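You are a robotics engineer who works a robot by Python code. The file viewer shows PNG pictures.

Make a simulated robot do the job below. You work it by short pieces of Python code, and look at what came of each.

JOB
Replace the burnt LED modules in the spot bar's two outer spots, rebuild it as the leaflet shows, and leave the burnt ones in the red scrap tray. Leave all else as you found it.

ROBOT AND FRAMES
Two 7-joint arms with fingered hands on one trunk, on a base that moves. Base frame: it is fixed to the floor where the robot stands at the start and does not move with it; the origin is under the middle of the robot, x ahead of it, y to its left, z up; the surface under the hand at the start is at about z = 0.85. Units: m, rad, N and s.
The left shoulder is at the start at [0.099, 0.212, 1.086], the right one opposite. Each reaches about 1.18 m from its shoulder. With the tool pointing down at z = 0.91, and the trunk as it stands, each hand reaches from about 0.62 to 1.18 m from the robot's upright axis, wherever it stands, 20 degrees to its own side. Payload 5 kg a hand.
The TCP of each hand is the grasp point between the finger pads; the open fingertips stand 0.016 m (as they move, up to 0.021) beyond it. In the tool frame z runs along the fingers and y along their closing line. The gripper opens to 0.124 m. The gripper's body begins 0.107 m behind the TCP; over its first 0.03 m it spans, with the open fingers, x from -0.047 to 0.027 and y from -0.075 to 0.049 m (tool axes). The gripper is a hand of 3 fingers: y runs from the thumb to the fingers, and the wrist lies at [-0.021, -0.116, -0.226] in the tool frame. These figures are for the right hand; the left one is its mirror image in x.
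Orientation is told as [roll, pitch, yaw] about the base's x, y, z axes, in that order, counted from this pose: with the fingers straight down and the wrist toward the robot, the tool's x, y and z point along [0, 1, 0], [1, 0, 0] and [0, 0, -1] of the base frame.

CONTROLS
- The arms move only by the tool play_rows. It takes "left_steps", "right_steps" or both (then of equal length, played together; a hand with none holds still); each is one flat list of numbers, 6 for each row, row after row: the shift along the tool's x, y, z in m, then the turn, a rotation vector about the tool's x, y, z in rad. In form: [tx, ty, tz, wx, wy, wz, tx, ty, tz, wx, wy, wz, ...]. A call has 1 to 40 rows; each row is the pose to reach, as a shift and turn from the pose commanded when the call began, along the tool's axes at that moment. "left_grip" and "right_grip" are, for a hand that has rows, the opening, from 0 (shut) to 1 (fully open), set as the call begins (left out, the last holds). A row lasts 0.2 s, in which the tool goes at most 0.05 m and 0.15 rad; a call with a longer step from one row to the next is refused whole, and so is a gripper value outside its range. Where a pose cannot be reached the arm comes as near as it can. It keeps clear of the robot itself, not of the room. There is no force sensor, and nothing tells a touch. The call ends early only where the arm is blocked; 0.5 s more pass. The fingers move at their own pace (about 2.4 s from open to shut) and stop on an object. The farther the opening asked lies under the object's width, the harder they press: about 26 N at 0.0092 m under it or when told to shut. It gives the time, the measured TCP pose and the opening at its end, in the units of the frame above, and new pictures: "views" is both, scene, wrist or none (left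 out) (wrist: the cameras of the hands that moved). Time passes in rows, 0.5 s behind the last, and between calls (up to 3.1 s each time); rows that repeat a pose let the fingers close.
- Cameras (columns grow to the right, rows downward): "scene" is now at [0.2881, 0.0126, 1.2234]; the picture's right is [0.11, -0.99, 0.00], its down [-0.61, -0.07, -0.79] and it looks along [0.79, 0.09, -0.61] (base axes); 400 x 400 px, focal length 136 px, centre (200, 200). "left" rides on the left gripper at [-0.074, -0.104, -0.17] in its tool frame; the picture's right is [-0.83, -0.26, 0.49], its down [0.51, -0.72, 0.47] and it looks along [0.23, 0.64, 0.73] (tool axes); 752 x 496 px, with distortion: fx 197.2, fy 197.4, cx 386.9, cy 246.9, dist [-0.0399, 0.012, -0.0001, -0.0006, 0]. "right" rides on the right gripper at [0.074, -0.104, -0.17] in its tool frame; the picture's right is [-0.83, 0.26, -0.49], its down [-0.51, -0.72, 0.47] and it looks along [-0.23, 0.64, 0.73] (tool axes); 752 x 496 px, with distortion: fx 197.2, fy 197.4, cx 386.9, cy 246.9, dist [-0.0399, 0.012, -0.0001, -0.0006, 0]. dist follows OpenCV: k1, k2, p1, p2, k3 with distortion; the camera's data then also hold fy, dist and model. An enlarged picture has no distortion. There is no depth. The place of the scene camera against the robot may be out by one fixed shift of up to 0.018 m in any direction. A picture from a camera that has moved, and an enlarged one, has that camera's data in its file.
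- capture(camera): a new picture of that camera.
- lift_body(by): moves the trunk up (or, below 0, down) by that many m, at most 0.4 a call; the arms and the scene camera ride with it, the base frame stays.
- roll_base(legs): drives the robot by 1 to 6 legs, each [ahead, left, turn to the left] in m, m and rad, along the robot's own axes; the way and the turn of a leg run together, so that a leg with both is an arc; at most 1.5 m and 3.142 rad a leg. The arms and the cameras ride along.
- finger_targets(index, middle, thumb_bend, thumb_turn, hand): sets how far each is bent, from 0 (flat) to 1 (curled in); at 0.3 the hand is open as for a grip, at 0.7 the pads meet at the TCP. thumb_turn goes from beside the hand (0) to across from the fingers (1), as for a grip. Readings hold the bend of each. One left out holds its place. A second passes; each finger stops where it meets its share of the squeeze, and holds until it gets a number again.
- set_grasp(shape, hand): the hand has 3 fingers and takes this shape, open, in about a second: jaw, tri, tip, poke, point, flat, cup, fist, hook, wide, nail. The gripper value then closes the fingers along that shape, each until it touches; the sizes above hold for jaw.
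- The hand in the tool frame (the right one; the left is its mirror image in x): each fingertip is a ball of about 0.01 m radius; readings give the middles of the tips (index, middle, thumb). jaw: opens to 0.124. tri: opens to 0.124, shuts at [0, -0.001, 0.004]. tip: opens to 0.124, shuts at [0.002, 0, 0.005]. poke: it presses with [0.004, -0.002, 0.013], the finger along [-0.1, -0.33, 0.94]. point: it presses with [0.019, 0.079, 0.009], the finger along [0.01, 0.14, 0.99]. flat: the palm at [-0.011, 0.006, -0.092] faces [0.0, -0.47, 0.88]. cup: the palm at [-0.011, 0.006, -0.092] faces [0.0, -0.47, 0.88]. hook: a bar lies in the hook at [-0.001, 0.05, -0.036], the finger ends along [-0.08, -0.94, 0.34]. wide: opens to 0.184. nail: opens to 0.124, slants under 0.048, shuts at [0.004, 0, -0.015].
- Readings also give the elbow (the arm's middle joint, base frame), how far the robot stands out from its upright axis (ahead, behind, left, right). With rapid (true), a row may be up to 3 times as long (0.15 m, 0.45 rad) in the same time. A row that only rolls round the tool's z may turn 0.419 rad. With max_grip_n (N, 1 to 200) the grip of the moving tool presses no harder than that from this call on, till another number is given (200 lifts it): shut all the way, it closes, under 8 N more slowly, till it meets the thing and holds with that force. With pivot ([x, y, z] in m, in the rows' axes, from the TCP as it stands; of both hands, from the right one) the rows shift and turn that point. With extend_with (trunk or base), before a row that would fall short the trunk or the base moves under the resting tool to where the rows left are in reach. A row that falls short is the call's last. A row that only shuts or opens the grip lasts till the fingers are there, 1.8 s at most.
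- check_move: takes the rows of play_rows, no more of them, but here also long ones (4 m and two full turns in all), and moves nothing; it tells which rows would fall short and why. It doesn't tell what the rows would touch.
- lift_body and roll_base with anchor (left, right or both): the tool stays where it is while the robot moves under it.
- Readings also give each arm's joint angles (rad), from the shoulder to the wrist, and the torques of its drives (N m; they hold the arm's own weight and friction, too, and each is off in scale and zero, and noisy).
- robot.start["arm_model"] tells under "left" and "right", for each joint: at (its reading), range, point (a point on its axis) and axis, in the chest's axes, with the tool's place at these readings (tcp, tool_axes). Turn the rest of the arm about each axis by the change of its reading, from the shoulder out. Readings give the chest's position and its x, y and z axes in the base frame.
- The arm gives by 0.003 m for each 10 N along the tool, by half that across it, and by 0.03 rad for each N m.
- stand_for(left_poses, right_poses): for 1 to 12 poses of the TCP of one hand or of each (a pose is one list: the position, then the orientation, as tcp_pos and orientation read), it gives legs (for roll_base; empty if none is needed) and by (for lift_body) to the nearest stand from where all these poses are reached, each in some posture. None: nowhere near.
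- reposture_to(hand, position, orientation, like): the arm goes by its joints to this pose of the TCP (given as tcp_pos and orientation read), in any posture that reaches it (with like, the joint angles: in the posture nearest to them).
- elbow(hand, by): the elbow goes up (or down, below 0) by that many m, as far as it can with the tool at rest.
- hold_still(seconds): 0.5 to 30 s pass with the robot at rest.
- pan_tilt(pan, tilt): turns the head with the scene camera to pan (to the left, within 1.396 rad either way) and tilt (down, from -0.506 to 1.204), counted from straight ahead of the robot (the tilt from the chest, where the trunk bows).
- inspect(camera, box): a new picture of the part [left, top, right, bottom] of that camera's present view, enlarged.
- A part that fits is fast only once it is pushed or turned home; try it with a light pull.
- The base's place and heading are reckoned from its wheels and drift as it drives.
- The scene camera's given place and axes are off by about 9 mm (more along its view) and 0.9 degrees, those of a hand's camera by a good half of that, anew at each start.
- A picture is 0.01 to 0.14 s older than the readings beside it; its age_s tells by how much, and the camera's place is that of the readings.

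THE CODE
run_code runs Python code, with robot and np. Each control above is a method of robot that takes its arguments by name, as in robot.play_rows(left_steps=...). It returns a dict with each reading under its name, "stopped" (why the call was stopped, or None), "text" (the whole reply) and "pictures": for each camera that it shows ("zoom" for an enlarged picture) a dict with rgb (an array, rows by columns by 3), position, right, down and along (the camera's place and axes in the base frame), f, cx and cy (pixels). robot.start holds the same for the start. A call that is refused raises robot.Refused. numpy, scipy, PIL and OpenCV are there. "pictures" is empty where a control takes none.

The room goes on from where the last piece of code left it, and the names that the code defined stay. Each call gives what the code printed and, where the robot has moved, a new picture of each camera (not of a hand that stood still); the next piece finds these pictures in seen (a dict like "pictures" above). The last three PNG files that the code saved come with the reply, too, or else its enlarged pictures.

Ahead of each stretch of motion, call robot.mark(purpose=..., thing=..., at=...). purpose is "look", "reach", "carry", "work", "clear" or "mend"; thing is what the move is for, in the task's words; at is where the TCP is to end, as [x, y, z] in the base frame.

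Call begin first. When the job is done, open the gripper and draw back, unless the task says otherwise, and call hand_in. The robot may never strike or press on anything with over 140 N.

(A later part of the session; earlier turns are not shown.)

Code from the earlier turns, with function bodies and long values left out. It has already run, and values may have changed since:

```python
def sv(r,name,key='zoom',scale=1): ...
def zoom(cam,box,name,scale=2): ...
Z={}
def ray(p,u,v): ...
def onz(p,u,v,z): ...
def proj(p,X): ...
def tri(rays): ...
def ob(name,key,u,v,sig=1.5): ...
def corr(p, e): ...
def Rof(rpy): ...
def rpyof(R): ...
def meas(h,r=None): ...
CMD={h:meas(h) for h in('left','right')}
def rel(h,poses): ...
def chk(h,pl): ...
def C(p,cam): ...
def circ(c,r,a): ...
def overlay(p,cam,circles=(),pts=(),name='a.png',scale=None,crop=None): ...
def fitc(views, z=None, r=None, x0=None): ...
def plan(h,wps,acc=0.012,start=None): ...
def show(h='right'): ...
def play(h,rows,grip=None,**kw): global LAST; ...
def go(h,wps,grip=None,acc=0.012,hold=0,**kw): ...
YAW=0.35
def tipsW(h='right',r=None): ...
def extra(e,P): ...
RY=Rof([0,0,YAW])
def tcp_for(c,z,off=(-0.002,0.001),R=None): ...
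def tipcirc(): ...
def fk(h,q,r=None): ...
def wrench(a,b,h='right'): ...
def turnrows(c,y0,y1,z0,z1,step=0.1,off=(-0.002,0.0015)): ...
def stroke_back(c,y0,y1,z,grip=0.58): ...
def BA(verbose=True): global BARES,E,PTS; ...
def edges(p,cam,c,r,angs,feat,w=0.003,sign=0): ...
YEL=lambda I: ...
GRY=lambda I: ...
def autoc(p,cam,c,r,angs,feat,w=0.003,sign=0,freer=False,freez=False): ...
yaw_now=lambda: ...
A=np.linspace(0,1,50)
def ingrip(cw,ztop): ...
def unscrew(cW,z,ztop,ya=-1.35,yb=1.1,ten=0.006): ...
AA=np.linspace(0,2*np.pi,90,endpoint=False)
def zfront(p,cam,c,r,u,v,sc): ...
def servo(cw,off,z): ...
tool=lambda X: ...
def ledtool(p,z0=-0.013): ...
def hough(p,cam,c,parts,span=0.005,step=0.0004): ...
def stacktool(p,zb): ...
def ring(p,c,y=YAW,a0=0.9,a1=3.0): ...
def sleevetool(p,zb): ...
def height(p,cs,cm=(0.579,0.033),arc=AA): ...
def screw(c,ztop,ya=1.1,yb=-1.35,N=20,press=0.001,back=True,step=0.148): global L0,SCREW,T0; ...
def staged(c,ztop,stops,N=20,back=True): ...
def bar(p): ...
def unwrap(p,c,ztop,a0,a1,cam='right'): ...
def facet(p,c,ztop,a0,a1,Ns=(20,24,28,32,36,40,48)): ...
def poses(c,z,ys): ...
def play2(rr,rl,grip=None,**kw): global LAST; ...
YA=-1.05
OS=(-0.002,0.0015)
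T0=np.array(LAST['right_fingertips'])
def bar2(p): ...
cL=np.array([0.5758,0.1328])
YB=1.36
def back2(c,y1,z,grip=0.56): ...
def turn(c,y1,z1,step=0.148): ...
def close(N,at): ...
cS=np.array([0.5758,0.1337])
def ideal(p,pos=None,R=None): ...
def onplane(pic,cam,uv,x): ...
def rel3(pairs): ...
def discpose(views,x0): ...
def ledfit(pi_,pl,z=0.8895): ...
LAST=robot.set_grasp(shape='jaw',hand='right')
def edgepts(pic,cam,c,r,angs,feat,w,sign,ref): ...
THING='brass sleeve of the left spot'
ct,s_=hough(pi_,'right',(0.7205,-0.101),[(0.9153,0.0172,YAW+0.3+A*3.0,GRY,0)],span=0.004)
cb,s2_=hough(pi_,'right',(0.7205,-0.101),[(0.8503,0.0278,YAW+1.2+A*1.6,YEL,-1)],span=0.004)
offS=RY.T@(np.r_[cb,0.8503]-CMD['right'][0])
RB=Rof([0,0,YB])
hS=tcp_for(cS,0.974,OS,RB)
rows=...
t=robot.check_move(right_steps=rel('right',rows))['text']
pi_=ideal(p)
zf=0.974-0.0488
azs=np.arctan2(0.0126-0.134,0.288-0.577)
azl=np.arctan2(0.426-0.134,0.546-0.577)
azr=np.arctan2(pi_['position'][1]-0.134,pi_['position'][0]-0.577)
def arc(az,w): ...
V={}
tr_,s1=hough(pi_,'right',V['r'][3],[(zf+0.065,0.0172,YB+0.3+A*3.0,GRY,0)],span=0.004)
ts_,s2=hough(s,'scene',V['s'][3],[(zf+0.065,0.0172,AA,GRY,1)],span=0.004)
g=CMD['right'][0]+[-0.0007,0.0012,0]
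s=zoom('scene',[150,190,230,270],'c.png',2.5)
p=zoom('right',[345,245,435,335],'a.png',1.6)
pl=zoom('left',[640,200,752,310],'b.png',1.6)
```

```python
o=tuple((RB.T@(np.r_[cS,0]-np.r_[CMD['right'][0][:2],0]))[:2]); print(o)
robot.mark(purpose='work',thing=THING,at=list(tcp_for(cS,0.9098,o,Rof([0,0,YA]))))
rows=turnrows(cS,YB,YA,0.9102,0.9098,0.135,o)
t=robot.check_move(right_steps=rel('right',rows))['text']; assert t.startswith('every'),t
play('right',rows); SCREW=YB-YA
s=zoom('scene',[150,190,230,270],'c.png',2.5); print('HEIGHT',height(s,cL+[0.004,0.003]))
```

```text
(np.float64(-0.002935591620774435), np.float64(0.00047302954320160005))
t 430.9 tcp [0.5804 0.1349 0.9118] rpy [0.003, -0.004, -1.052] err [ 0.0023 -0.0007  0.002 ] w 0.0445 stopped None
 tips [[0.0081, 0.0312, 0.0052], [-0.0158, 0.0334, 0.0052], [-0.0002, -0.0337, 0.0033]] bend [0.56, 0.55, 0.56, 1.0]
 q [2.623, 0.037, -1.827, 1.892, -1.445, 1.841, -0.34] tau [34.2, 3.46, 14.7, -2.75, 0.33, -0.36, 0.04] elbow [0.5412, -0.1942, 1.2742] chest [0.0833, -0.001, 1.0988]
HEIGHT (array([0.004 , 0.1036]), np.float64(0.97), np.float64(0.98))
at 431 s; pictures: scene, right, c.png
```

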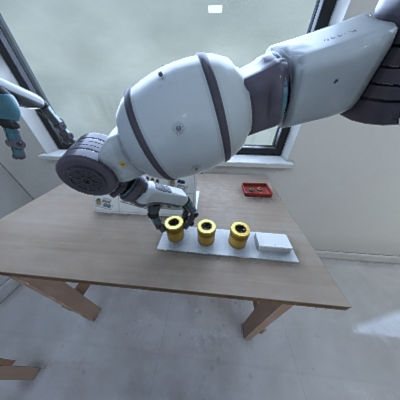

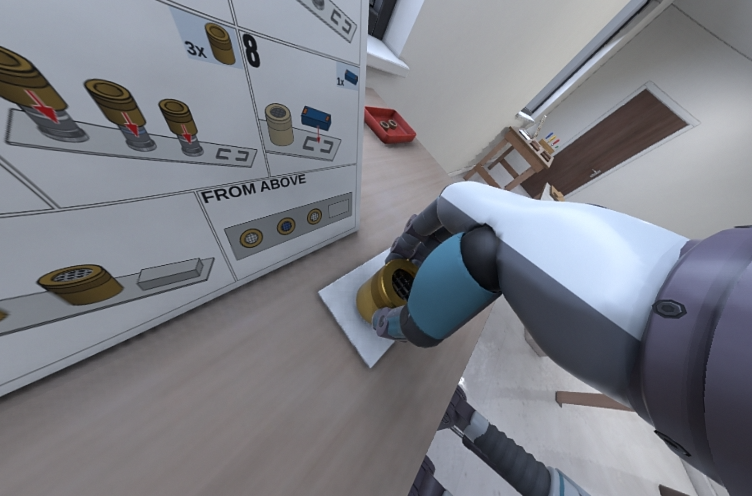

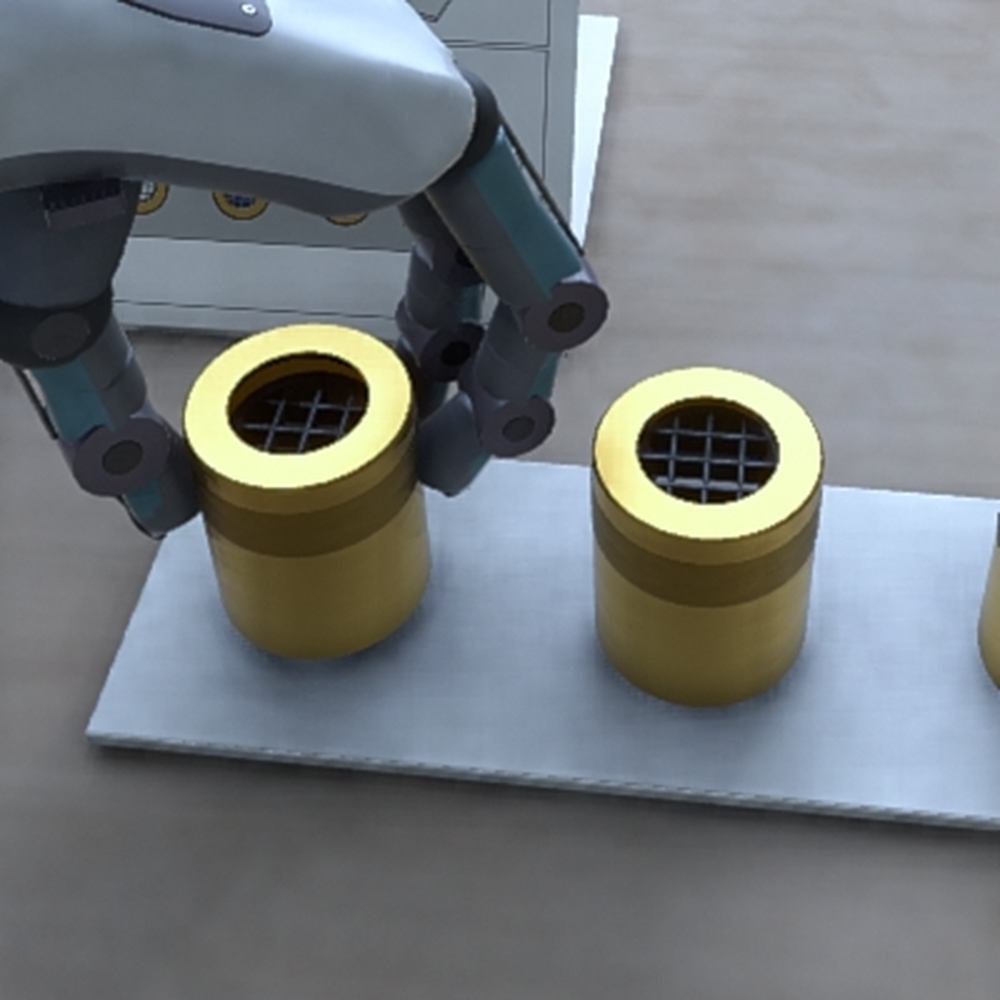

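```python
def stroke(y1=YA,N=20,press=0.001,step=0.148):
    global SCREW,T0
    zt=0.921+(18.8-SCREW)/(2*np.pi)*0.002; z=zt-0.0175
    back2(cS,YB,z)
    z1=z-press-(YB-y1)/(2*np.pi)*0.002
    close(N,tcp_for(cS,z1,OS,Rof([0,0,y1]))); T0=np.array(LAST['right_fingertips'])
    return more(y1,z1,step)
def more(y1,z1=None,step=0.148):
    global SCREW
    y0=yaw_now(); turn(cS,y1,CMD['right'][0][2] if z1 is None else z1,step); SCREW+=y0-y1
    lag=LAST['right_orientation'][2]-y1; dt=(np.array(LAST['right_fingertips'])-T0)[:,0]
    print('>>> SCREW',round(SCREW,2),'lag',round(lag,4),'dtips',dt,'tau7',LAST['right_joint torques'][6])
    return lag>0.012 or abs(dt).max()>0.0028
for k in range(3):
    r_=stroke()
    s=zoom('scene',[150,190,230,270],'c.png',2.5); print('HEIGHT',height(s,cL+[0.002,0.002]))
    if r_: break
```

```text
t 434.5 tcp [0.574  0.1331 0.9091] rpy [-0.004, -0.007, 1.364] err [0.0005 0.0004 0.0004] w 0.0688 stopped None
 tips [[0.0076, 0.0434, 0.0049], [-0.0158, 0.045, 0.0041], [0.0002, -0.0459, 0.0036]] bend [0.48, 0.48, 0.48, 1.0]
 q [2.477, 0.524, -1.761, 2.089, -1.532, 0.771, -2.909] tau [37.21, 1.11, 16.76, -2.44, 0.03, -1.3, 0.25] elbow [0.5175, -0.4216, 1.1987] chest [0.0819, 0.0007, 1.0979]
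t 435.9 tcp [0.5733 0.1331 0.9081] rpy [0.0, -0.006, 1.361] err [-0.0002  0.0004 -0.0006] w 0.0483 stopped None
 tips [[0.0081, 0.0328, 0.0057], [-0.0159, 0.0323, 0.0033], [-0.0004, -0.0364, 0.0032]] bend [0.55, 0.56, 0.53, 1.0]
 q [2.477, 0.525, -1.761, 2.089, -1.532, 0.771, -2.906] tau [37.29, 1.13, 16.51, -2.42, -0.13, -1.46, 0.17] elbow [0.5175, -0.4216, 1.1987] chest [0.0816, 0.0008, 1.0979]
t 439.9 tcp [0.5785 0.1338 0.9078] rpy [0.001, -0.002, -1.052] err [ 0.0017 -0.0022  0.0009] w 0.0452 stopped None
 tips [[0.0091, 0.0328, 0.0046], [-0.0166, 0.0321, 0.0054], [-0.0008, -0.0351, 0.0028]] bend [0.55, 0.56, 0.56, 1.0]
 q [2.639, 0.031, -1.841, 1.897, -1.433, 1.824, -0.337] tau [36.56, 5.23, 14.38, -4.33, -0.4, 0.17, 0.16] elbow [0.5372, -0.1953, 1.2776] chest [0.0834, -0.0007, 1.0958]
>>> SCREW 4.82 lag -0.002 dtips [ 0.001  -0.0007 -0.0004] tau7 0.16
HEIGHT (array([0.0034, 0.1032]), np.float64(0.97), np.float64(0.98))
t 444.6 tcp [0.5734 0.1317 0.9061] rpy [-0.003, -0.004, 1.364] err [-0.0001 -0.001  -0.0018] w 0.0704 stopped None
 tips [[0.0096, 0.045, 0.0048], [-0.0157, 0.0452, 0.0056], [0.0002, -0.0459, 0.0031]] bend [0.47, 0.47, 0.47, 1.0]
 q [2.492, 0.524, -1.778, 2.091, -1.524, 0.757, -2.909] tau [40.41, -0.21, 19.14, -3.1, -0.17, -1.3, 0.27] elbow [0.5146, -0.417, 1.1987] chest [0.0828, -0.0006, 1.0962]
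t 446.5 tcp [0.5733 0.133  0.9084] rpy [0.001, -0.005, 1.362] err [-0.0002  0.0003  0.0005] w 0.0451 stopped None
 tips [[0.0076, 0.0304, 0.0051], [-0.0156, 0.0309, 0.0052], [0.0001, -0.0364, 0.0033]] bend [0.56, 0.56, 0.56, 1.0]
 q [2.494, 0.522, -1.782, 2.089, -1.522, 0.754, -2.908] tau [37.86, 0.98, 16.51, -3.3, -0.19, -1.06, 0.14] elbow [0.5158, -0.4216, 1.2047] chest [0.0828, 0.0016, 1.0982]
t 450.3 tcp [0.5813 0.1336 0.9076] rpy [0.009, -0.004, -1.052] err [ 0.0045 -0.0024  0.0014] w 0.0437 stopped None
 tips [[0.0081, 0.0315, 0.0051], [-0.0156, 0.0318, 0.005], [0.0002, -0.0352, 0.0038]] bend [0.55, 0.56, 0.57, 1.0]
 q [2.613, 0.038, -1.824, 1.899, -1.457, 1.848, -0.33] tau [35.47, 3.7, 16.01, -4.18, -0.3, -0.73, 0.16] elbow [0.5448, -0.1977, 1.2674] chest [0.0832, 0.0004, 1.097]
>>> SCREW 7.23 lag -0.002 dtips [0.0005 0.     0.0001] tau7 0.16
HEIGHT (array([0.0026, 0.103 ]), np.float64(0.97), np.float64(0.98))
t 455.0 tcp [0.5745 0.134  0.9077] rpy [-0.007, -0.005, 1.365] err [0.001  0.0013 0.0005] w 0.0692 stopped None
 tips [[0.0091, 0.0438, 0.0057], [-0.0151, 0.0446, 0.0052], [0.0006, -0.0456, 0.0032]] bend [0.48, 0.48, 0.47, 1.0]
 q [2.477, 0.524, -1.763, 2.089, -1.538, 0.773, -2.906] tau [37.01, -0.12, 16.8, -2.31, -0.02, -1.2, 0.23] elbow [0.5164, -0.4236, 1.1962] chest [0.0843, -0.0006, 1.097]
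t 457.3 tcp [0.575  0.1321 0.9068] rpy [-0.004, -0.003, 1.359] err [ 0.0015 -0.0006 -0.0004] w 0.0455 stopped None
 tips [[0.0087, 0.0312, 0.0052], [-0.0156, 0.0321, 0.0051], [0.0009, -0.0354, 0.0039]] bend [0.56, 0.56, 0.56, 1.0]
 q [2.475, 0.524, -1.763, 2.091, -1.536, 0.773, -2.902] tau [37.32, 1.79, 16.19, -2.53, -0.24, -0.78, 0.06] elbow [0.5181, -0.4245, 1.1976] chest [0.0838, -0.0002, 1.0971]
t 461.1 tcp [0.5787 0.1344 0.9053] rpy [0.001, -0.001, -1.053] err [ 0.0019 -0.0016 -0.0001] w 0.046 stopped None
 tips [[0.0091, 0.0315, 0.0052], [-0.0152, 0.0328, 0.0045], [-0.0001, -0.0346, 0.0034]] bend [0.56, 0.56, 0.56, 1.0]
 q [2.616, 0.037, -1.831, 1.897, -1.449, 1.838, -0.333] tau [36.33, 6.22, 14.09, -4.92, -0.61, 0.46, 0.16] elbow [0.5423, -0.1968, 1.2692] chest [0.0835, -0.0004, 1.0965]
>>> SCREW 9.64 lag -0.003 dtips [ 0.0004  0.0004 -0.001 ] tau7 0.16
HEIGHT (array([0.0018, 0.1027]), np.float64(0.97), np.float64(0.98))
at 461 s; pictures: scene, right, c.png
```

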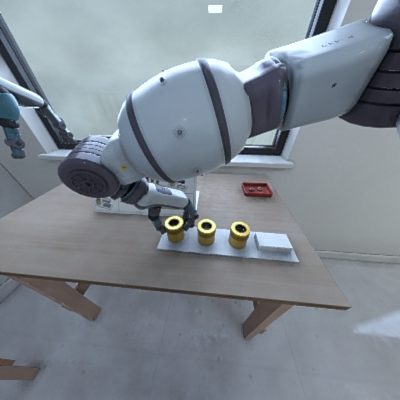

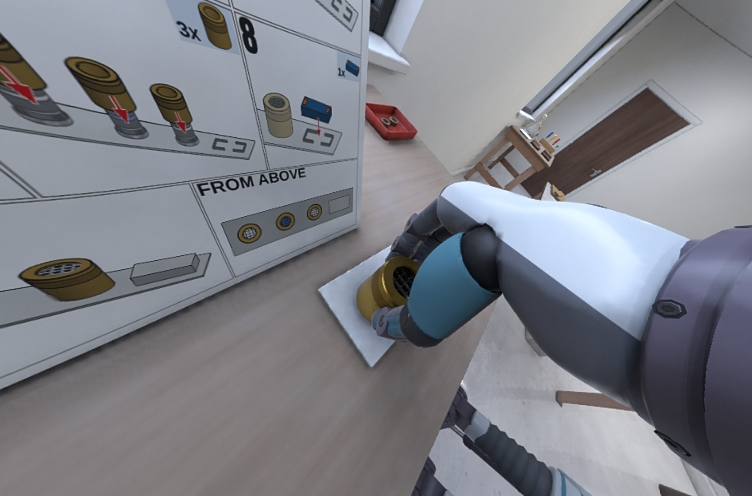

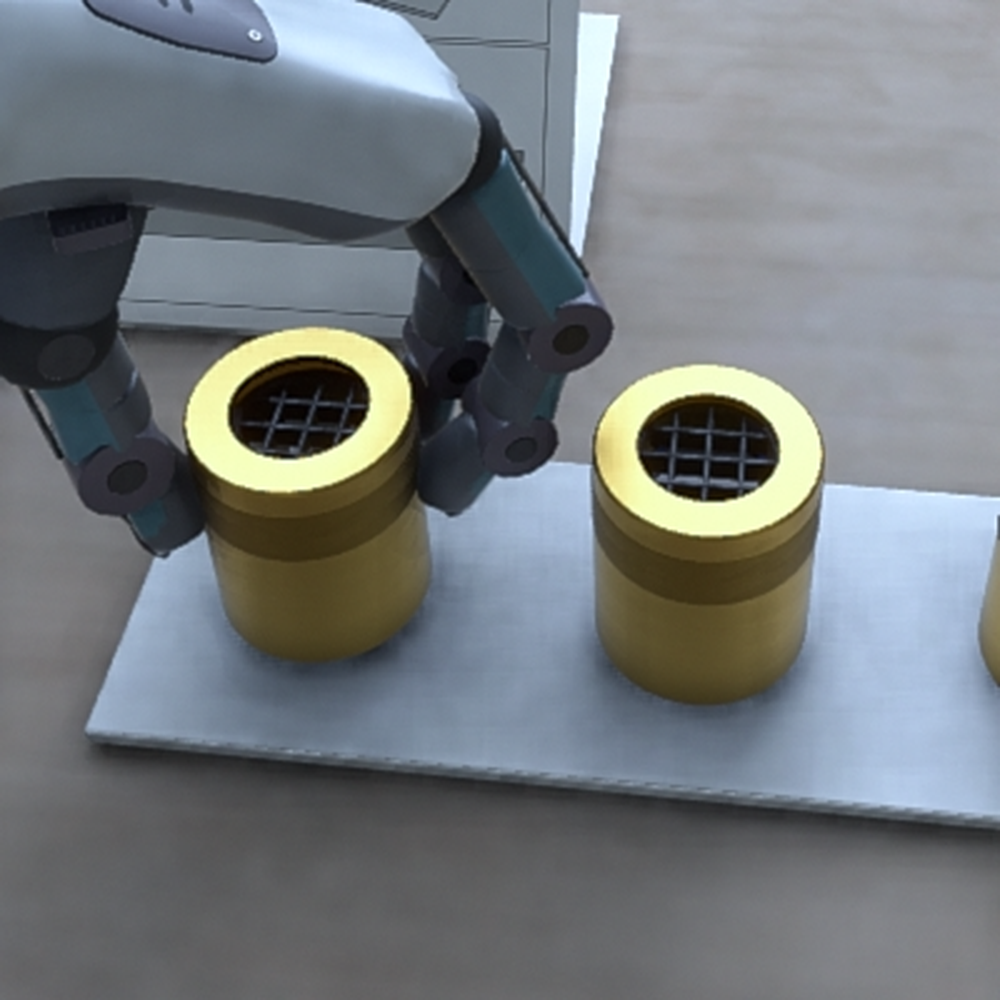

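```python
cS=np.array([0.5763,0.1333])
for k in range(3):
    r_=stroke()
    s=zoom('scene',[150,190,230,270],'c.png',2.5); print('HEIGHT',height(s,cL+[0.0,0.002]))
    if r_: break
```

```text
t 464.7 tcp [0.5756 0.1312 0.9073] rpy [-0.003, -0.004, 1.361] err [ 0.0016 -0.0011  0.0009] w 0.0687 stopped None
 tips [[0.0074, 0.0442, 0.0057], [-0.016, 0.0438, 0.0048], [-0.0005, -0.0465, 0.0032]] bend [0.48, 0.48, 0.48, 1.0]
 q [2.475, 0.525, -1.77, 2.091, -1.541, 0.764, -2.904] tau [37.17, 0.07, 16.7, -2.48, -0.01, -1.33, 0.17] elbow [0.5146, -0.4221, 1.2001] chest [0.083, 0.001, 1.0996]
t 466.0 tcp [0.5751 0.1316 0.9073] rpy [0.0, -0.006, 1.357] err [ 0.0011 -0.0007  0.0009] w 0.0482 stopped None
 tips [[0.0072, 0.0332, 0.005], [-0.016, 0.0311, 0.0046], [0.0001, -0.037, 0.0034]] bend [0.55, 0.56, 0.54, 1.0]
 q [2.475, 0.525, -1.77, 2.089, -1.538, 0.764, -2.902] tau [37.54, 1.33, 16.54, -1.97, -0.04, -1.28, 0.24] elbow [0.5155, -0.422, 1.1999] chest [0.0827, 0.0012, 1.0996]
t 469.9 tcp [0.5781 0.1321 0.9056] rpy [0.005, -0.007, -1.055] err [ 0.0008 -0.0035  0.001 ] w 0.0454 stopped None
 tips [[0.0072, 0.0332, 0.005], [-0.016, 0.0311, 0.0046], [-0.0009, -0.0352, 0.0031]] bend [0.55, 0.56, 0.56, 1.0]
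 q [2.628, 0.031, -1.843, 1.899, -1.443, 1.827, -0.33] tau [36.19, 6.66, 14.4, -6.17, -1.45, 0.36, 0.38] elbow [0.5399, -0.1904, 1.2727] chest [0.0827, 0.0001, 1.0978]
>>> SCREW 12.05 lag -0.005 dtips [ 0.     0.    -0.001] tau7 0.38
HEIGHT (array([0.0011, 0.1024]), np.float64(0.98), np.float64(0.98))
t 474.6 tcp [0.5755 0.132  0.9051] rpy [-0.001, -0.002, 1.361] err [ 0.0015 -0.0003 -0.0005] w 0.0692 stopped None
 tips [[0.008, 0.0438, 0.0054], [-0.0159, 0.0447, 0.0056], [0.0001, -0.0467, 0.0036]] bend [0.48, 0.47, 0.48, 1.0]
 q [2.478, 0.522, -1.777, 2.087, -1.534, 0.761, -2.908] tau [36.98, 0.92, 16.74, -2.58, 0.02, -1.34, 0.23] elbow [0.5176, -0.4193, 1.2013] chest [0.0829, 0.0006, 1.0999]
t 476.1 tcp [0.5757 0.1313 0.9045] rpy [0.004, -0.001, 1.358] err [ 0.0017 -0.001  -0.0011] w 0.0478 stopped None
 tips [[0.0091, 0.0328, 0.005], [-0.0159, 0.0334, 0.0044], [0.0001, -0.0354, 0.0032]] bend [0.55, 0.55, 0.54, 1.0]
 q [2.478, 0.522, -1.778, 2.087, -1.534, 0.761, -2.902] tau [37.65, 1.22, 16.85, -2.56, -0.07, -1.28, 0.18] elbow [0.5174, -0.4193, 1.2027] chest [0.0826, 0.0008, 1.0999]
t 480.0 tcp [0.5777 0.1334 0.9042] rpy [0.005, -0.004, -1.054] err [ 0.0004 -0.0022  0.0003] w 0.0451 stopped None
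 tips [[0.0093, 0.0319, 0.0055], [-0.0167, 0.032, 0.0045], [0.0001, -0.0354, 0.0032]] bend [0.56, 0.55, 0.56, 1.0]
 q [2.602, 0.04, -1.82, 1.899, -1.459, 1.854, -0.326] tau [36.14, 4.44, 14.77, -4.99, -0.87, -0.34, 0.25] elbow [0.5434, -0.1948, 1.2624] chest [0.082, -0.0011, 1.0957]
>>> SCREW 14.46 lag -0.004 dtips [ 0.0002 -0.0008  0.    ] tau7 0.25
HEIGHT (array([0.0004, 0.1021]), np.float64(0.98), np.float64(0.98))
t 484.9 tcp [0.5754 0.1328 0.9049] rpy [0.001, -0.001, 1.362] err [0.0014 0.0005 0.    ] w 0.0694 stopped None
 tips [[0.0087, 0.0438, 0.0054], [-0.0157, 0.0438, 0.0045], [0.0, -0.0465, 0.0022]] bend [0.48, 0.48, 0.48, 1.0]
 q [2.478, 0.524, -1.763, 2.086, -1.529, 0.775, -2.911] tau [37.35, 0.85, 16.83, -2.2, -0.14, -1.23, 0.25] elbow [0.5185, -0.4223, 1.193] chest [0.0819, -0.0006, 1.0954]
t 486.2 tcp [0.5757 0.133  0.9046] rpy [0.003, -0.001, 1.362] err [ 0.0017  0.0007 -0.0003] w 0.0479 stopped None
 tips [[0.0077, 0.0325, 0.0046], [-0.0163, 0.0316, 0.0051], [-0.0002, -0.0368, 0.0039]] bend [0.54, 0.56, 0.54, 1.0]
 q [2.478, 0.524, -1.763, 2.086, -1.529, 0.775, -2.909] tau [37.19, 1.33, 16.41, -2.22, -0.06, -1.11, 0.22] elbow [0.5185, -0.4223, 1.193] chest [0.0823, -0.0006, 1.0953]
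t 490.0 tcp [0.5773 0.1327 0.9029] rpy [0.004, -0.008, -1.052] err [ 0.     -0.0029 -0.0002] w 0.0468 stopped None
 tips [[0.0077, 0.0325, 0.0046], [-0.0158, 0.0311, 0.0041], [-0.0014, -0.035, 0.0032]] bend [0.55, 0.56, 0.55, 1.0]
 q [2.613, 0.037, -1.829, 1.901, -1.456, 1.845, -0.33] tau [37.1, 5.9, 14.5, -6.27, -1.66, 0.02, 0.43] elbow [0.5413, -0.1955, 1.2667] chest [0.0827, -0.0003, 1.0949]
>>> SCREW 16.87 lag -0.002 dtips [ 0.      0.0005 -0.0012] tau7 0.43
HEIGHT (array([-0.0003,  0.1019]), np.float64(0.98), np.float64(0.98))
at 490 s; pictures: scene, c.png
```

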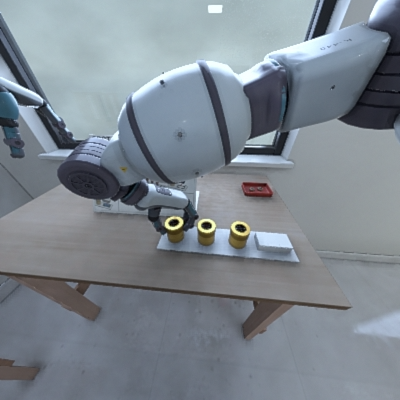

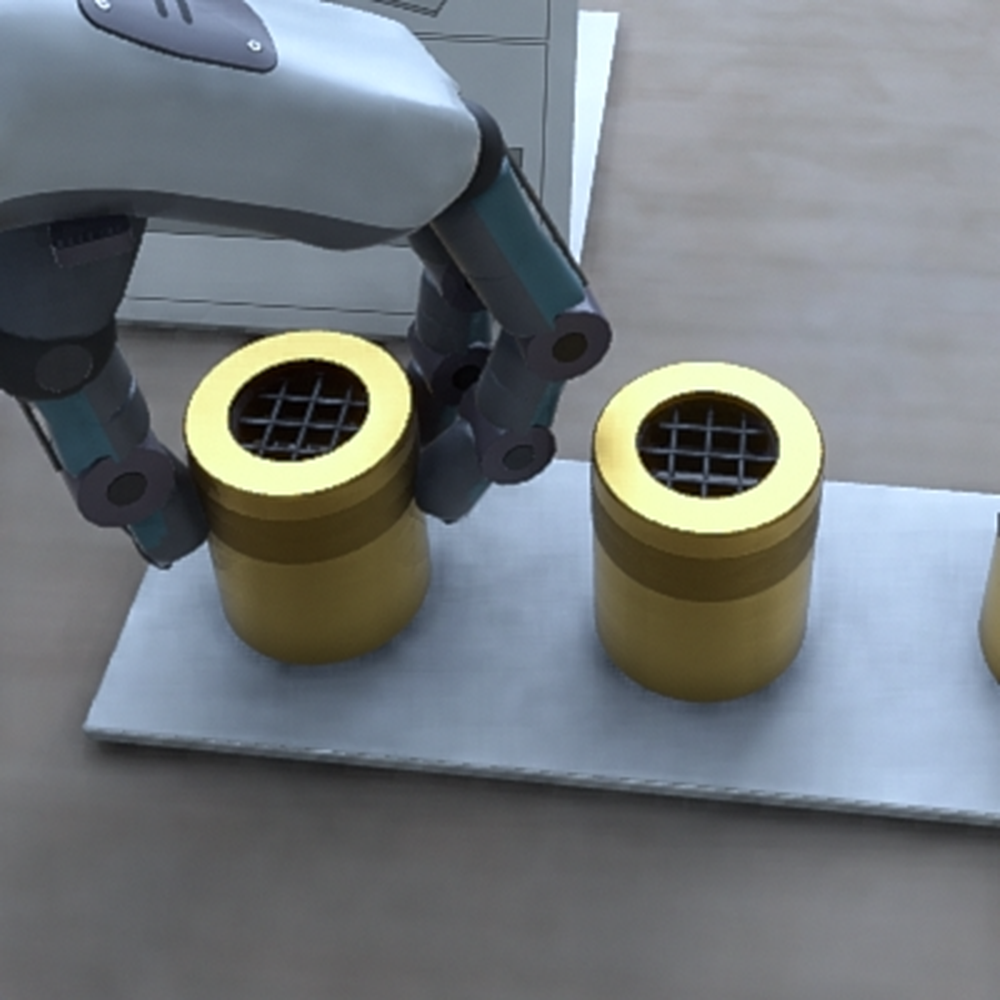

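```python
cS=np.array([0.5763,0.1330])
r_=stroke(y1=-0.3,N=22)
def ph():
    pc=robot.inspect(camera='right',box=[345,245,435,335])['pictures']['zoom']; y=yaw_now()
    c,r,res,n=autoc(pc,'right',[0.576,0.1325,0.921],0.0172,y+0.7+A*2.4,YEL,0.004,1)
    o=facet(pc,c,0.921,y+1.55,y+2.55,(40,)); print('   facet',[(k,float(o[k][40][0]),float(o[k][40][1])) for k in o],c)
ph()
for y in (-0.55,-0.78,-1.0):
    if r_: break
    r_=more(y,step=0.085); ph()
s=zoom('scene',[150,190,230,270],'c.png',2.5); print('HEIGHT',height(s,cL+[0.0,0.002]))
```

```text
t 493.7 tcp [0.5764 0.1322 0.9034] rpy [-0.004, -0.006, 1.364] err [ 0.0024  0.0002 -0.0007] w 0.0698 stopped None
 tips [[0.0076, 0.0444, 0.0048], [-0.0146, 0.0456, 0.0046], [0.0, -0.0463, 0.0039]] bend [0.48, 0.47, 0.48, 1.0]
 q [2.482, 0.525, -1.777, 2.091, -1.536, 0.759, -2.909] tau [37.07, 0.86, 16.86, -2.57, -0.01, -1.25, 0.26] elbow [0.5146, -0.4251, 1.1964] chest [0.0834, 0.0004, 1.0977]
t 495.3 tcp [0.5744 0.1325 0.9038] rpy [0.001, -0.003, 1.36] err [ 0.0004  0.0005 -0.0003] w 0.0469 stopped None
 tips [[0.0085, 0.0333, 0.0059], [-0.0158, 0.0315, 0.0046], [-0.0004, -0.0356, 0.0026]] bend [0.55, 0.56, 0.55, 1.0]
 q [2.482, 0.525, -1.777, 2.089, -1.534, 0.761, -2.904] tau [37.6, 1.54, 16.9, -2.78, -0.05, -1.42, 0.12] elbow [0.5146, -0.4251, 1.1964] chest [0.083, 0.0004, 1.0978]
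t 498.2 tcp [0.5766 0.1348 0.9024] rpy [0.007, -0.003, -0.303] err [ 0.0011 -0.0006 -0.0002] w 0.0455 stopped None
 tips [[0.0081, 0.0318, 0.006], [-0.016, 0.0315, 0.0038], [-0.0017, -0.0347, 0.0033]] bend [0.56, 0.56, 0.56, 1.0]
 q [2.597, 0.188, -1.801, 2.129, -1.843, 1.628, -0.909] tau [34.59, 2.79, 14.75, -2.99, -0.56, -0.06, 0.19] elbow [0.5433, -0.267, 1.2602] chest [0.0825, -0.0, 1.0968]
>>> SCREW 18.53 lag -0.003 dtips [-0.0004 -0.0002 -0.0013] tau7 0.19
   facet [('lo', 1.48, 0.024), ('up', 1.17, 0.031)] [0.5756 0.1304 0.921 ]
t 499.2 tcp [0.5784 0.1372 0.9029] rpy [0.008, -0.006, -0.546] err [0.0023 0.0017 0.0003] w 0.0455 stopped None
 tips [[0.0081, 0.0318, 0.006], [-0.0165, 0.0327, 0.0045], [-0.0032, -0.0354, 0.0037]] bend [0.56, 0.55, 0.56, 1.0]
 q [2.594, 0.129, -1.805, 2.061, -1.735, 1.728, -0.712] tau [35.21, 3.29, 14.35, -3.15, -0.24, 0.22, 0.28] elbow [0.5455, -0.2389, 1.2613] chest [0.082, -0.0001, 1.0973]
>>> SCREW 18.78 lag 0.004 dtips [-0.0004 -0.0007 -0.0028] tau7 0.28
   facet [('lo', 1.28, -0.029), ('up', 1.06, -0.022)] [0.576  0.1314 0.921 ]
t 500.2 tcp [0.5792 0.1341 0.9038] rpy [0.002, -0.004, -0.773] err [ 0.0026 -0.0014  0.0012] w 0.0451 stopped None
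 tips [[0.0081, 0.0318, 0.006], [-0.0151, 0.0323, 0.0055], [-0.0018, -0.0349, 0.0029]] bend [0.56, 0.55, 0.56, 1.0]
 q [2.581, 0.086, -1.798, 1.988, -1.623, 1.812, -0.543] tau [35.87, 4.74, 14.95, -4.18, -0.74, 0.01, 0.43] elbow [0.5481, -0.2187, 1.256] chest [0.0819, -0.0002, 1.0973]
>>> SCREW 19.01 lag 0.007 dtips [-0.0004  0.0007 -0.0014] tau7 0.43
   facet [('lo', 1.39, 0.06), ('up', 1.27, 0.065)] [0.5745 0.1312 0.921 ]
t 501.2 tcp [0.5787 0.1356 0.9011] rpy [0.006, -0.006, -0.978] err [ 0.0015  0.0003 -0.0015] w 0.0446 stopped None
 tips [[0.0102, 0.0313, 0.0049], [-0.0164, 0.0339, 0.0053], [-0.0038, -0.0336, 0.003]] bend [0.57, 0.54, 0.57, 1.0]
 q [2.618, 0.04, -1.843, 1.918, -1.494, 1.812, -0.384] tau [34.85, 6.58, 13.15, -2.39, 1.17, 1.26, 0.46] elbow [0.5422, -0.195, 1.2732] chest [0.0839, 0.0008, 1.0991]
>>> SCREW 19.23 lag 0.022 dtips [ 0.0017 -0.0006 -0.0034] tau7 0.46
   facet [('lo', 1.3, 0.052), ('up', 1.16, 0.053)] [0.5749 0.1312 0.921 ]
HEIGHT (array([-0.001 ,  0.1016]), np.float64(0.98), np.float64(0.98))
at 501 s; pictures: scene, right, c.png
```

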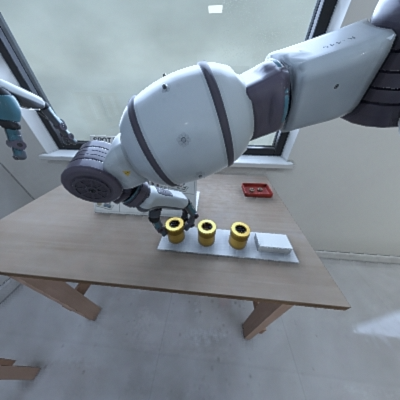

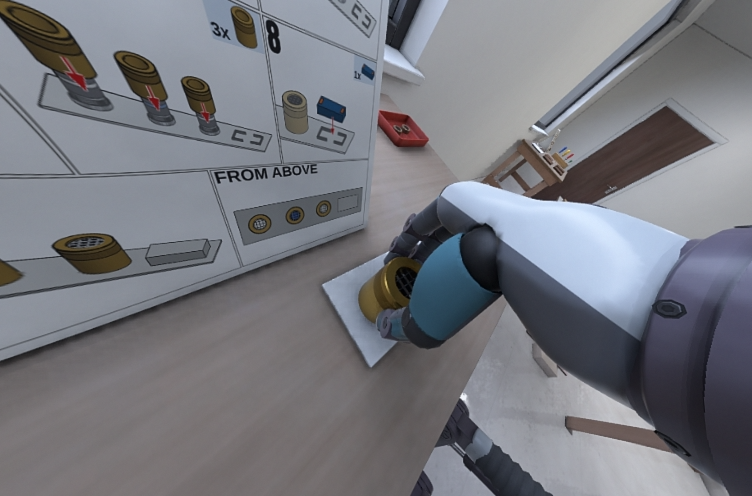

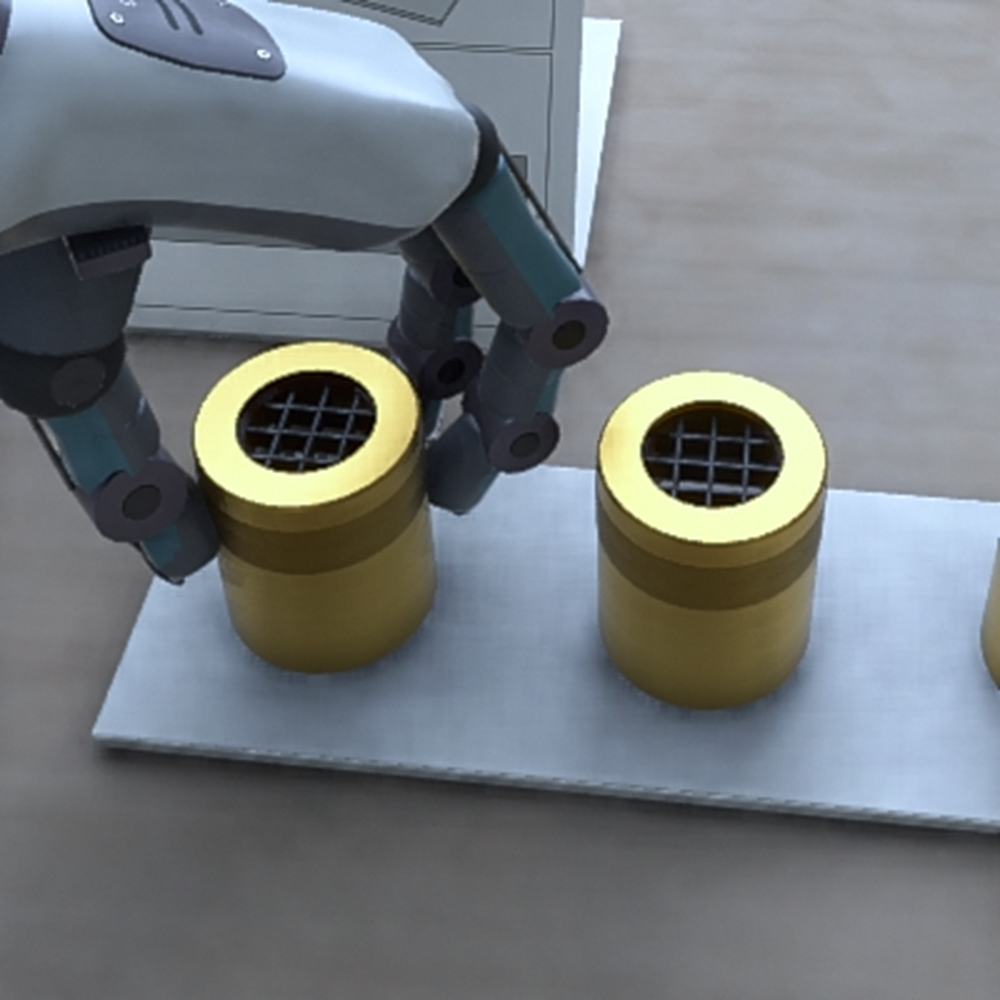

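```python
z0=CMD['right'][0][2]
robot.mark(purpose='work',thing=THING,at=list(tcp_for(cS,z0,OS,Rof([0,0,-1.11]))))
play('right',[CMD['right']]+turnrows(cS,-1.0,-1.11,z0,z0,0.055,OS),grip=0.0,max_grip_n=200); ph()
print('lag',LAST['right_orientation'][2]+1.11)
s=zoom('scene',[150,190,310,290],'c.png',2.5); print(bar(s),bar2(s))
```

```text
t 502.4 tcp [0.5809 0.1351 0.9019] rpy [0.004, -0.006, -1.072] err [ 0.0035 -0.0001 -0.0007] w 0.0434 stopped None
 tips [[0.0105, 0.0307, 0.0044], [-0.0164, 0.0339, 0.0053], [-0.0038, -0.0336, 0.003]] bend [0.57, 0.54, 0.59, 1.0]
 q [2.611, 0.028, -1.841, 1.885, -1.447, 1.836, -0.316] tau [35.62, 7.98, 13.22, -1.67, 1.93, 2.36, 0.79] elbow [0.5418, -0.1894, 1.2664] chest [0.0847, 0.0007, 1.0989]
   facet [('lo', 1.19, 0.049), ('up', 1.32, 0.054)] [0.5755 0.1308 0.921 ]
lag 0.038000000000000034
(array([0.5774, 0.1344]), array([0.5782, 0.0335]), array([-0.0008,  0.1009]), np.float64(0.8320290038315274), np.float64(0.8370830124313349)) ('right', array([ 0.5791, -0.0681]), 'mid', array([0.5782, 0.0332]), array([ 0.0009, -0.1013]), np.float64(0.83), np.float64(0.84))
at 502 s; pictures: scene, right, c.png
```

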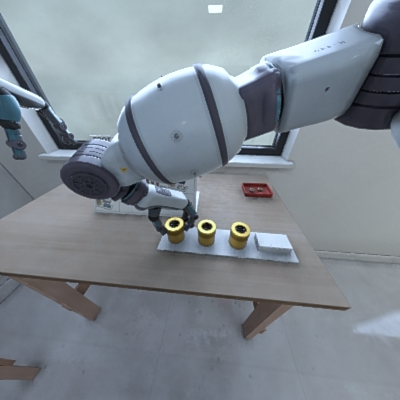

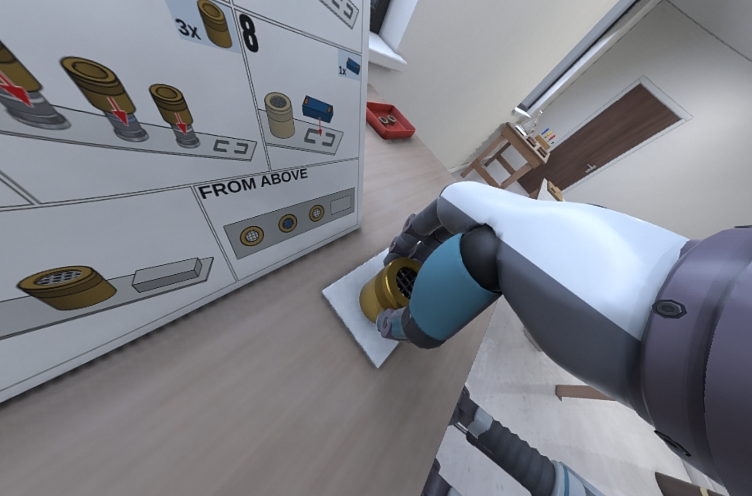

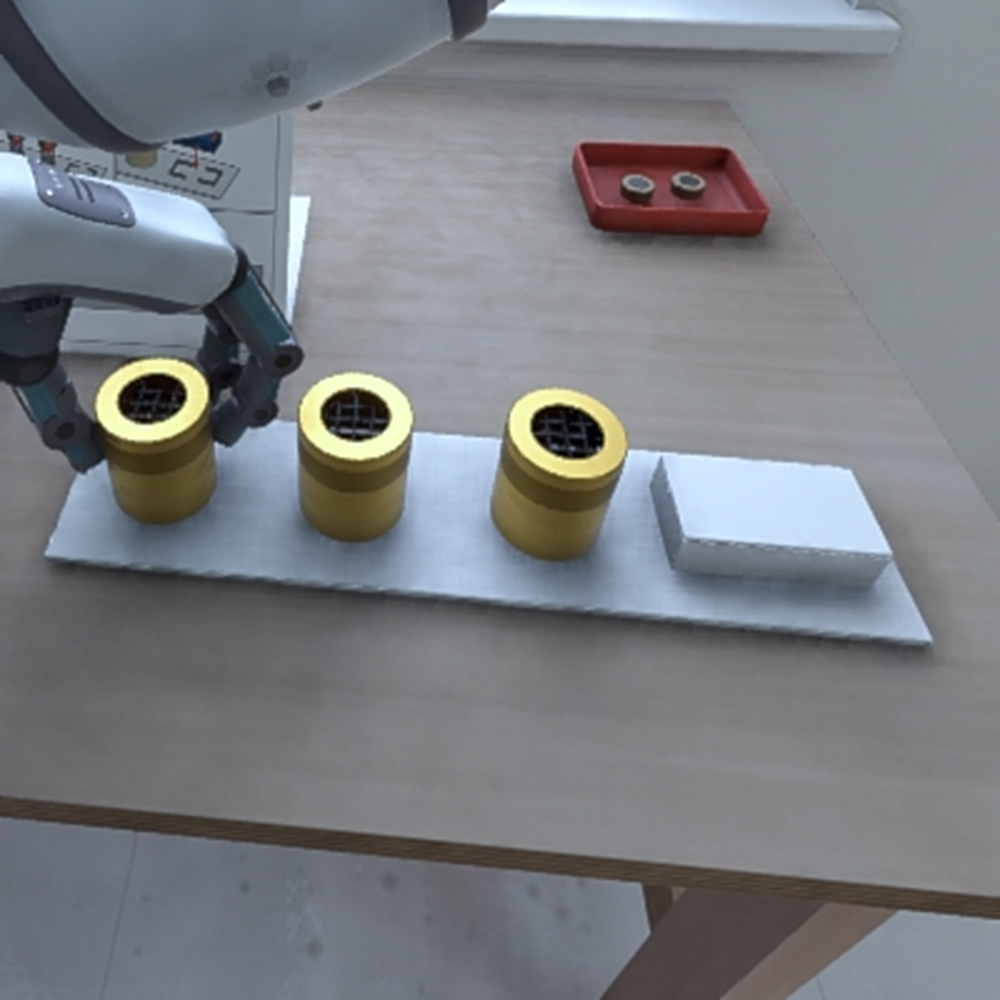

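```python
robot.mark(purpose='work',thing=THING,at=list(tcp_for(cS,z0+0.0035,OS,Rof([0,0,-1.02]))))
play('right',turnrows(cS,-1.11,-1.02,z0,z0+0.0035,0.04,OS)); ph()
print('ez',meas('right')[0][2]-CMD['right'][0][2])
s=zoom('scene',[150,190,230,270],'c.png',2.5); print('HEIGHT',height(s,cL+[0.0,0.002]))
```

```text
t 503.3 tcp [0.58   0.1351 0.9023] rpy [-0.002, 0.0, -0.994] err [ 0.0028 -0.0002 -0.0038] w 0.0431 stopped None
 tips [[0.0105, 0.0307, 0.0044], [-0.016, 0.0337, 0.0054], [0.0008, -0.0347, 0.0032]] bend [0.57, 0.55, 0.59, 1.0]
 q [2.613, 0.038, -1.838, 1.909, -1.482, 1.822, -0.382] tau [39.83, 7.79, 16.43, -3.8, 0.59, 1.89, 0.77] elbow [0.5382, -0.197, 1.269] chest [0.0845, 0.0002, 1.0988]
   facet [('lo', 1.27, 0.053), ('up', 1.28, 0.051)] [0.575  0.1311 0.921 ]
ez -0.0037859436692696535
HEIGHT (array([-0.001 ,  0.1016]), np.float64(0.98), np.float64(0.98))
at 503 s; pictures: scene, right, c.png
```

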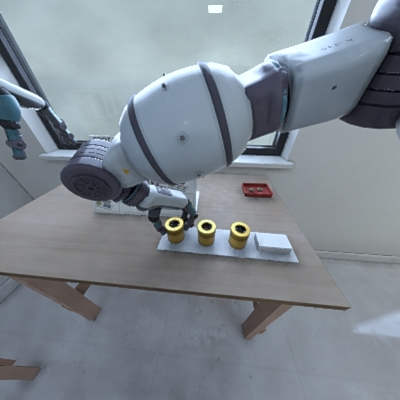

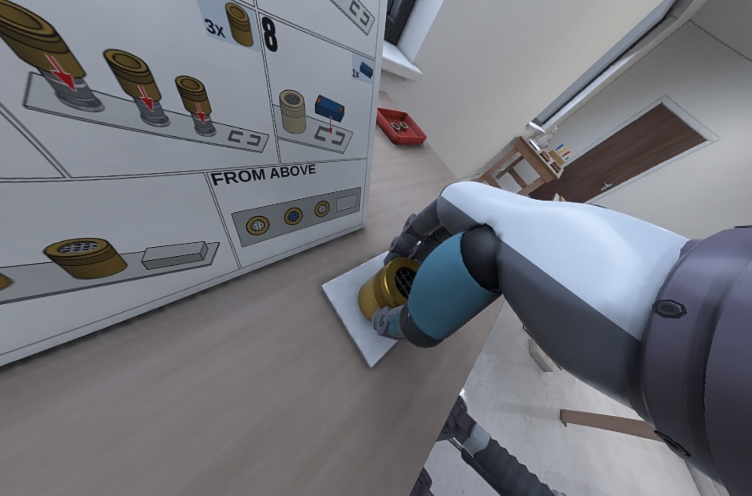

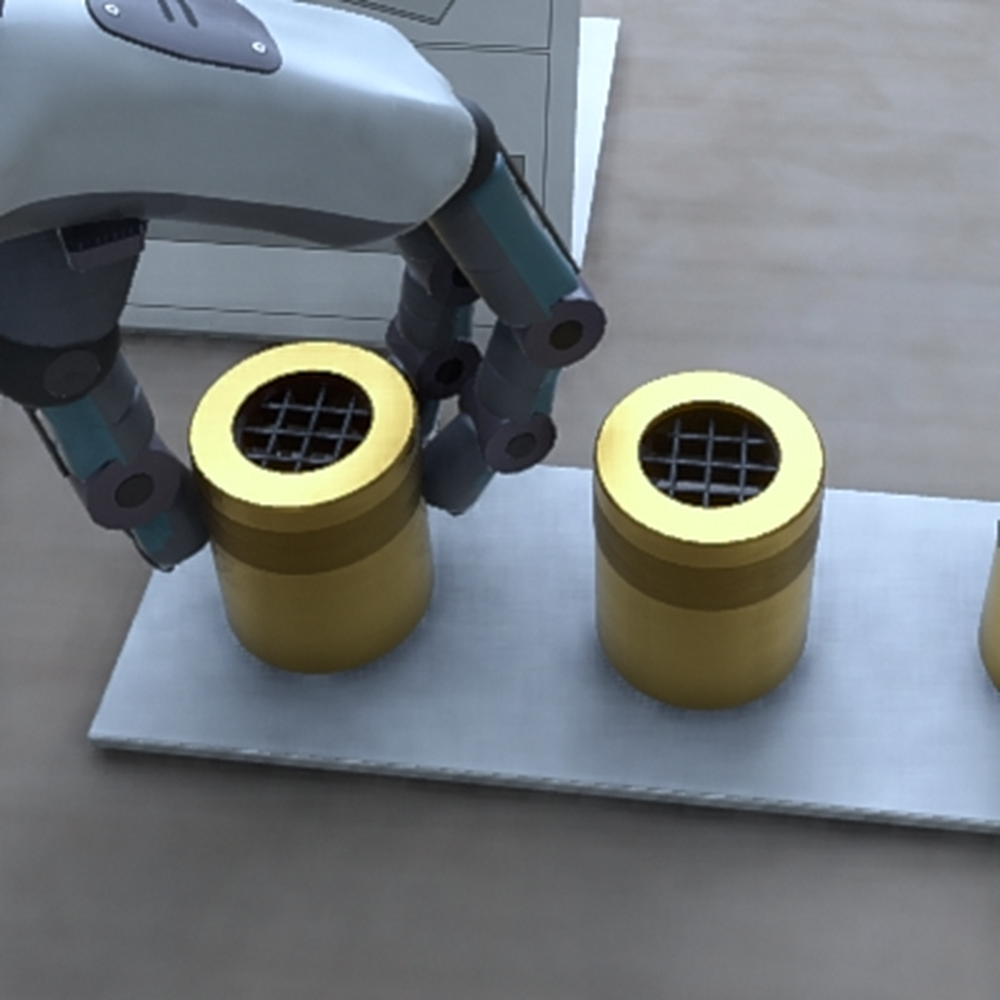

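```python
p0=CMD['right'][0]
robot.mark(purpose='clear',thing=THING,at=[0.68,-0.14,1.07])
rows=[CMD['right']]*4+plan('right',[([p0[0],p0[1],0.975],-1.0,0.02,0.03),([0.648,0.033,1.01],-0.3,0.04)])
t=robot.check_move(right_steps=rel('right',rows))['text']; assert t.startswith('every'),t
play('right',rows,grip=0.56)
def look(c,name,w=36):
    r=robot.capture(camera='right')['pictures']['right']; u,v=proj(C(r,'right'),np.array(c))[0]; print(u,v)
    return zoom('right',[int(u-w*1.5),int(v-w),int(u+w*1.5),int(min(v+w,495))],name,1.4)
a=look([0.576,0.133,0.915],'a.png')
go('right',[([0.68,-0.14,1.07],0.0,0.04)],grip=1.0)
b=look([0.579,-0.068,0.915],'b.png')
s=zoom('scene',[120,160,320,290],'c.png',2.5); print(bar(s),bar2(s))
```

```text
t 508.2 tcp [0.6492 0.0329 1.0094] rpy [-0.002, 0.003, -0.302] err [ 0.0012 -0.0001 -0.0006] w 0.0697 stopped None
 tips [[0.009, 0.0446, 0.005], [-0.016, 0.0436, 0.0047], [0.0, -0.0457, 0.003]] bend [0.48, 0.48, 0.47, 1.0]
 q [2.7, 0.456, -1.744, 2.084, -1.766, 1.607, -1.246] tau [36.4, 1.08, 14.92, -5.31, -1.13, 0.31, 0.24] elbow [0.4932, -0.3918, 1.296] chest [0.083, -0.0004, 1.0975]
262.4344565351444 366.0525554075214
t 510.3 tcp [ 0.6804 -0.1408  1.07  ] rpy [-0.001, -0.002, 0.001] err [ 0.0004 -0.0008  0.    ] w 0.1172 stopped None
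 tips [[0.0092, 0.0714, 0.004], [-0.017, 0.0704, 0.0055], [0.0001, -0.0729, 0.0015]] bend [0.31, 0.3, 0.33, 0.97]
 q [2.62, 0.901, -1.566, 2.121, -1.784, 1.496, -1.915] tau [32.43, -5.99, 15.14, -4.51, -1.17, -0.46, 0.25] elbow [0.3964, -0.5627, 1.2193] chest [0.0825, -0.0004, 1.0977]
261.9987830159209 370.93091428934724
(array([0.5771, 0.1346]), array([0.5781, 0.0335]), array([-0.001 ,  0.1011]), np.float64(0.7327079740304601), np.float64(0.75889666525571)) ('right', array([ 0.5792, -0.0681]), 'mid', array([0.5782, 0.033 ]), array([ 0.001 , -0.1011]), np.float64(0.7), np.float64(0.76))
at 511 s; pictures: scene, right, a.png, b.png, c.png
```

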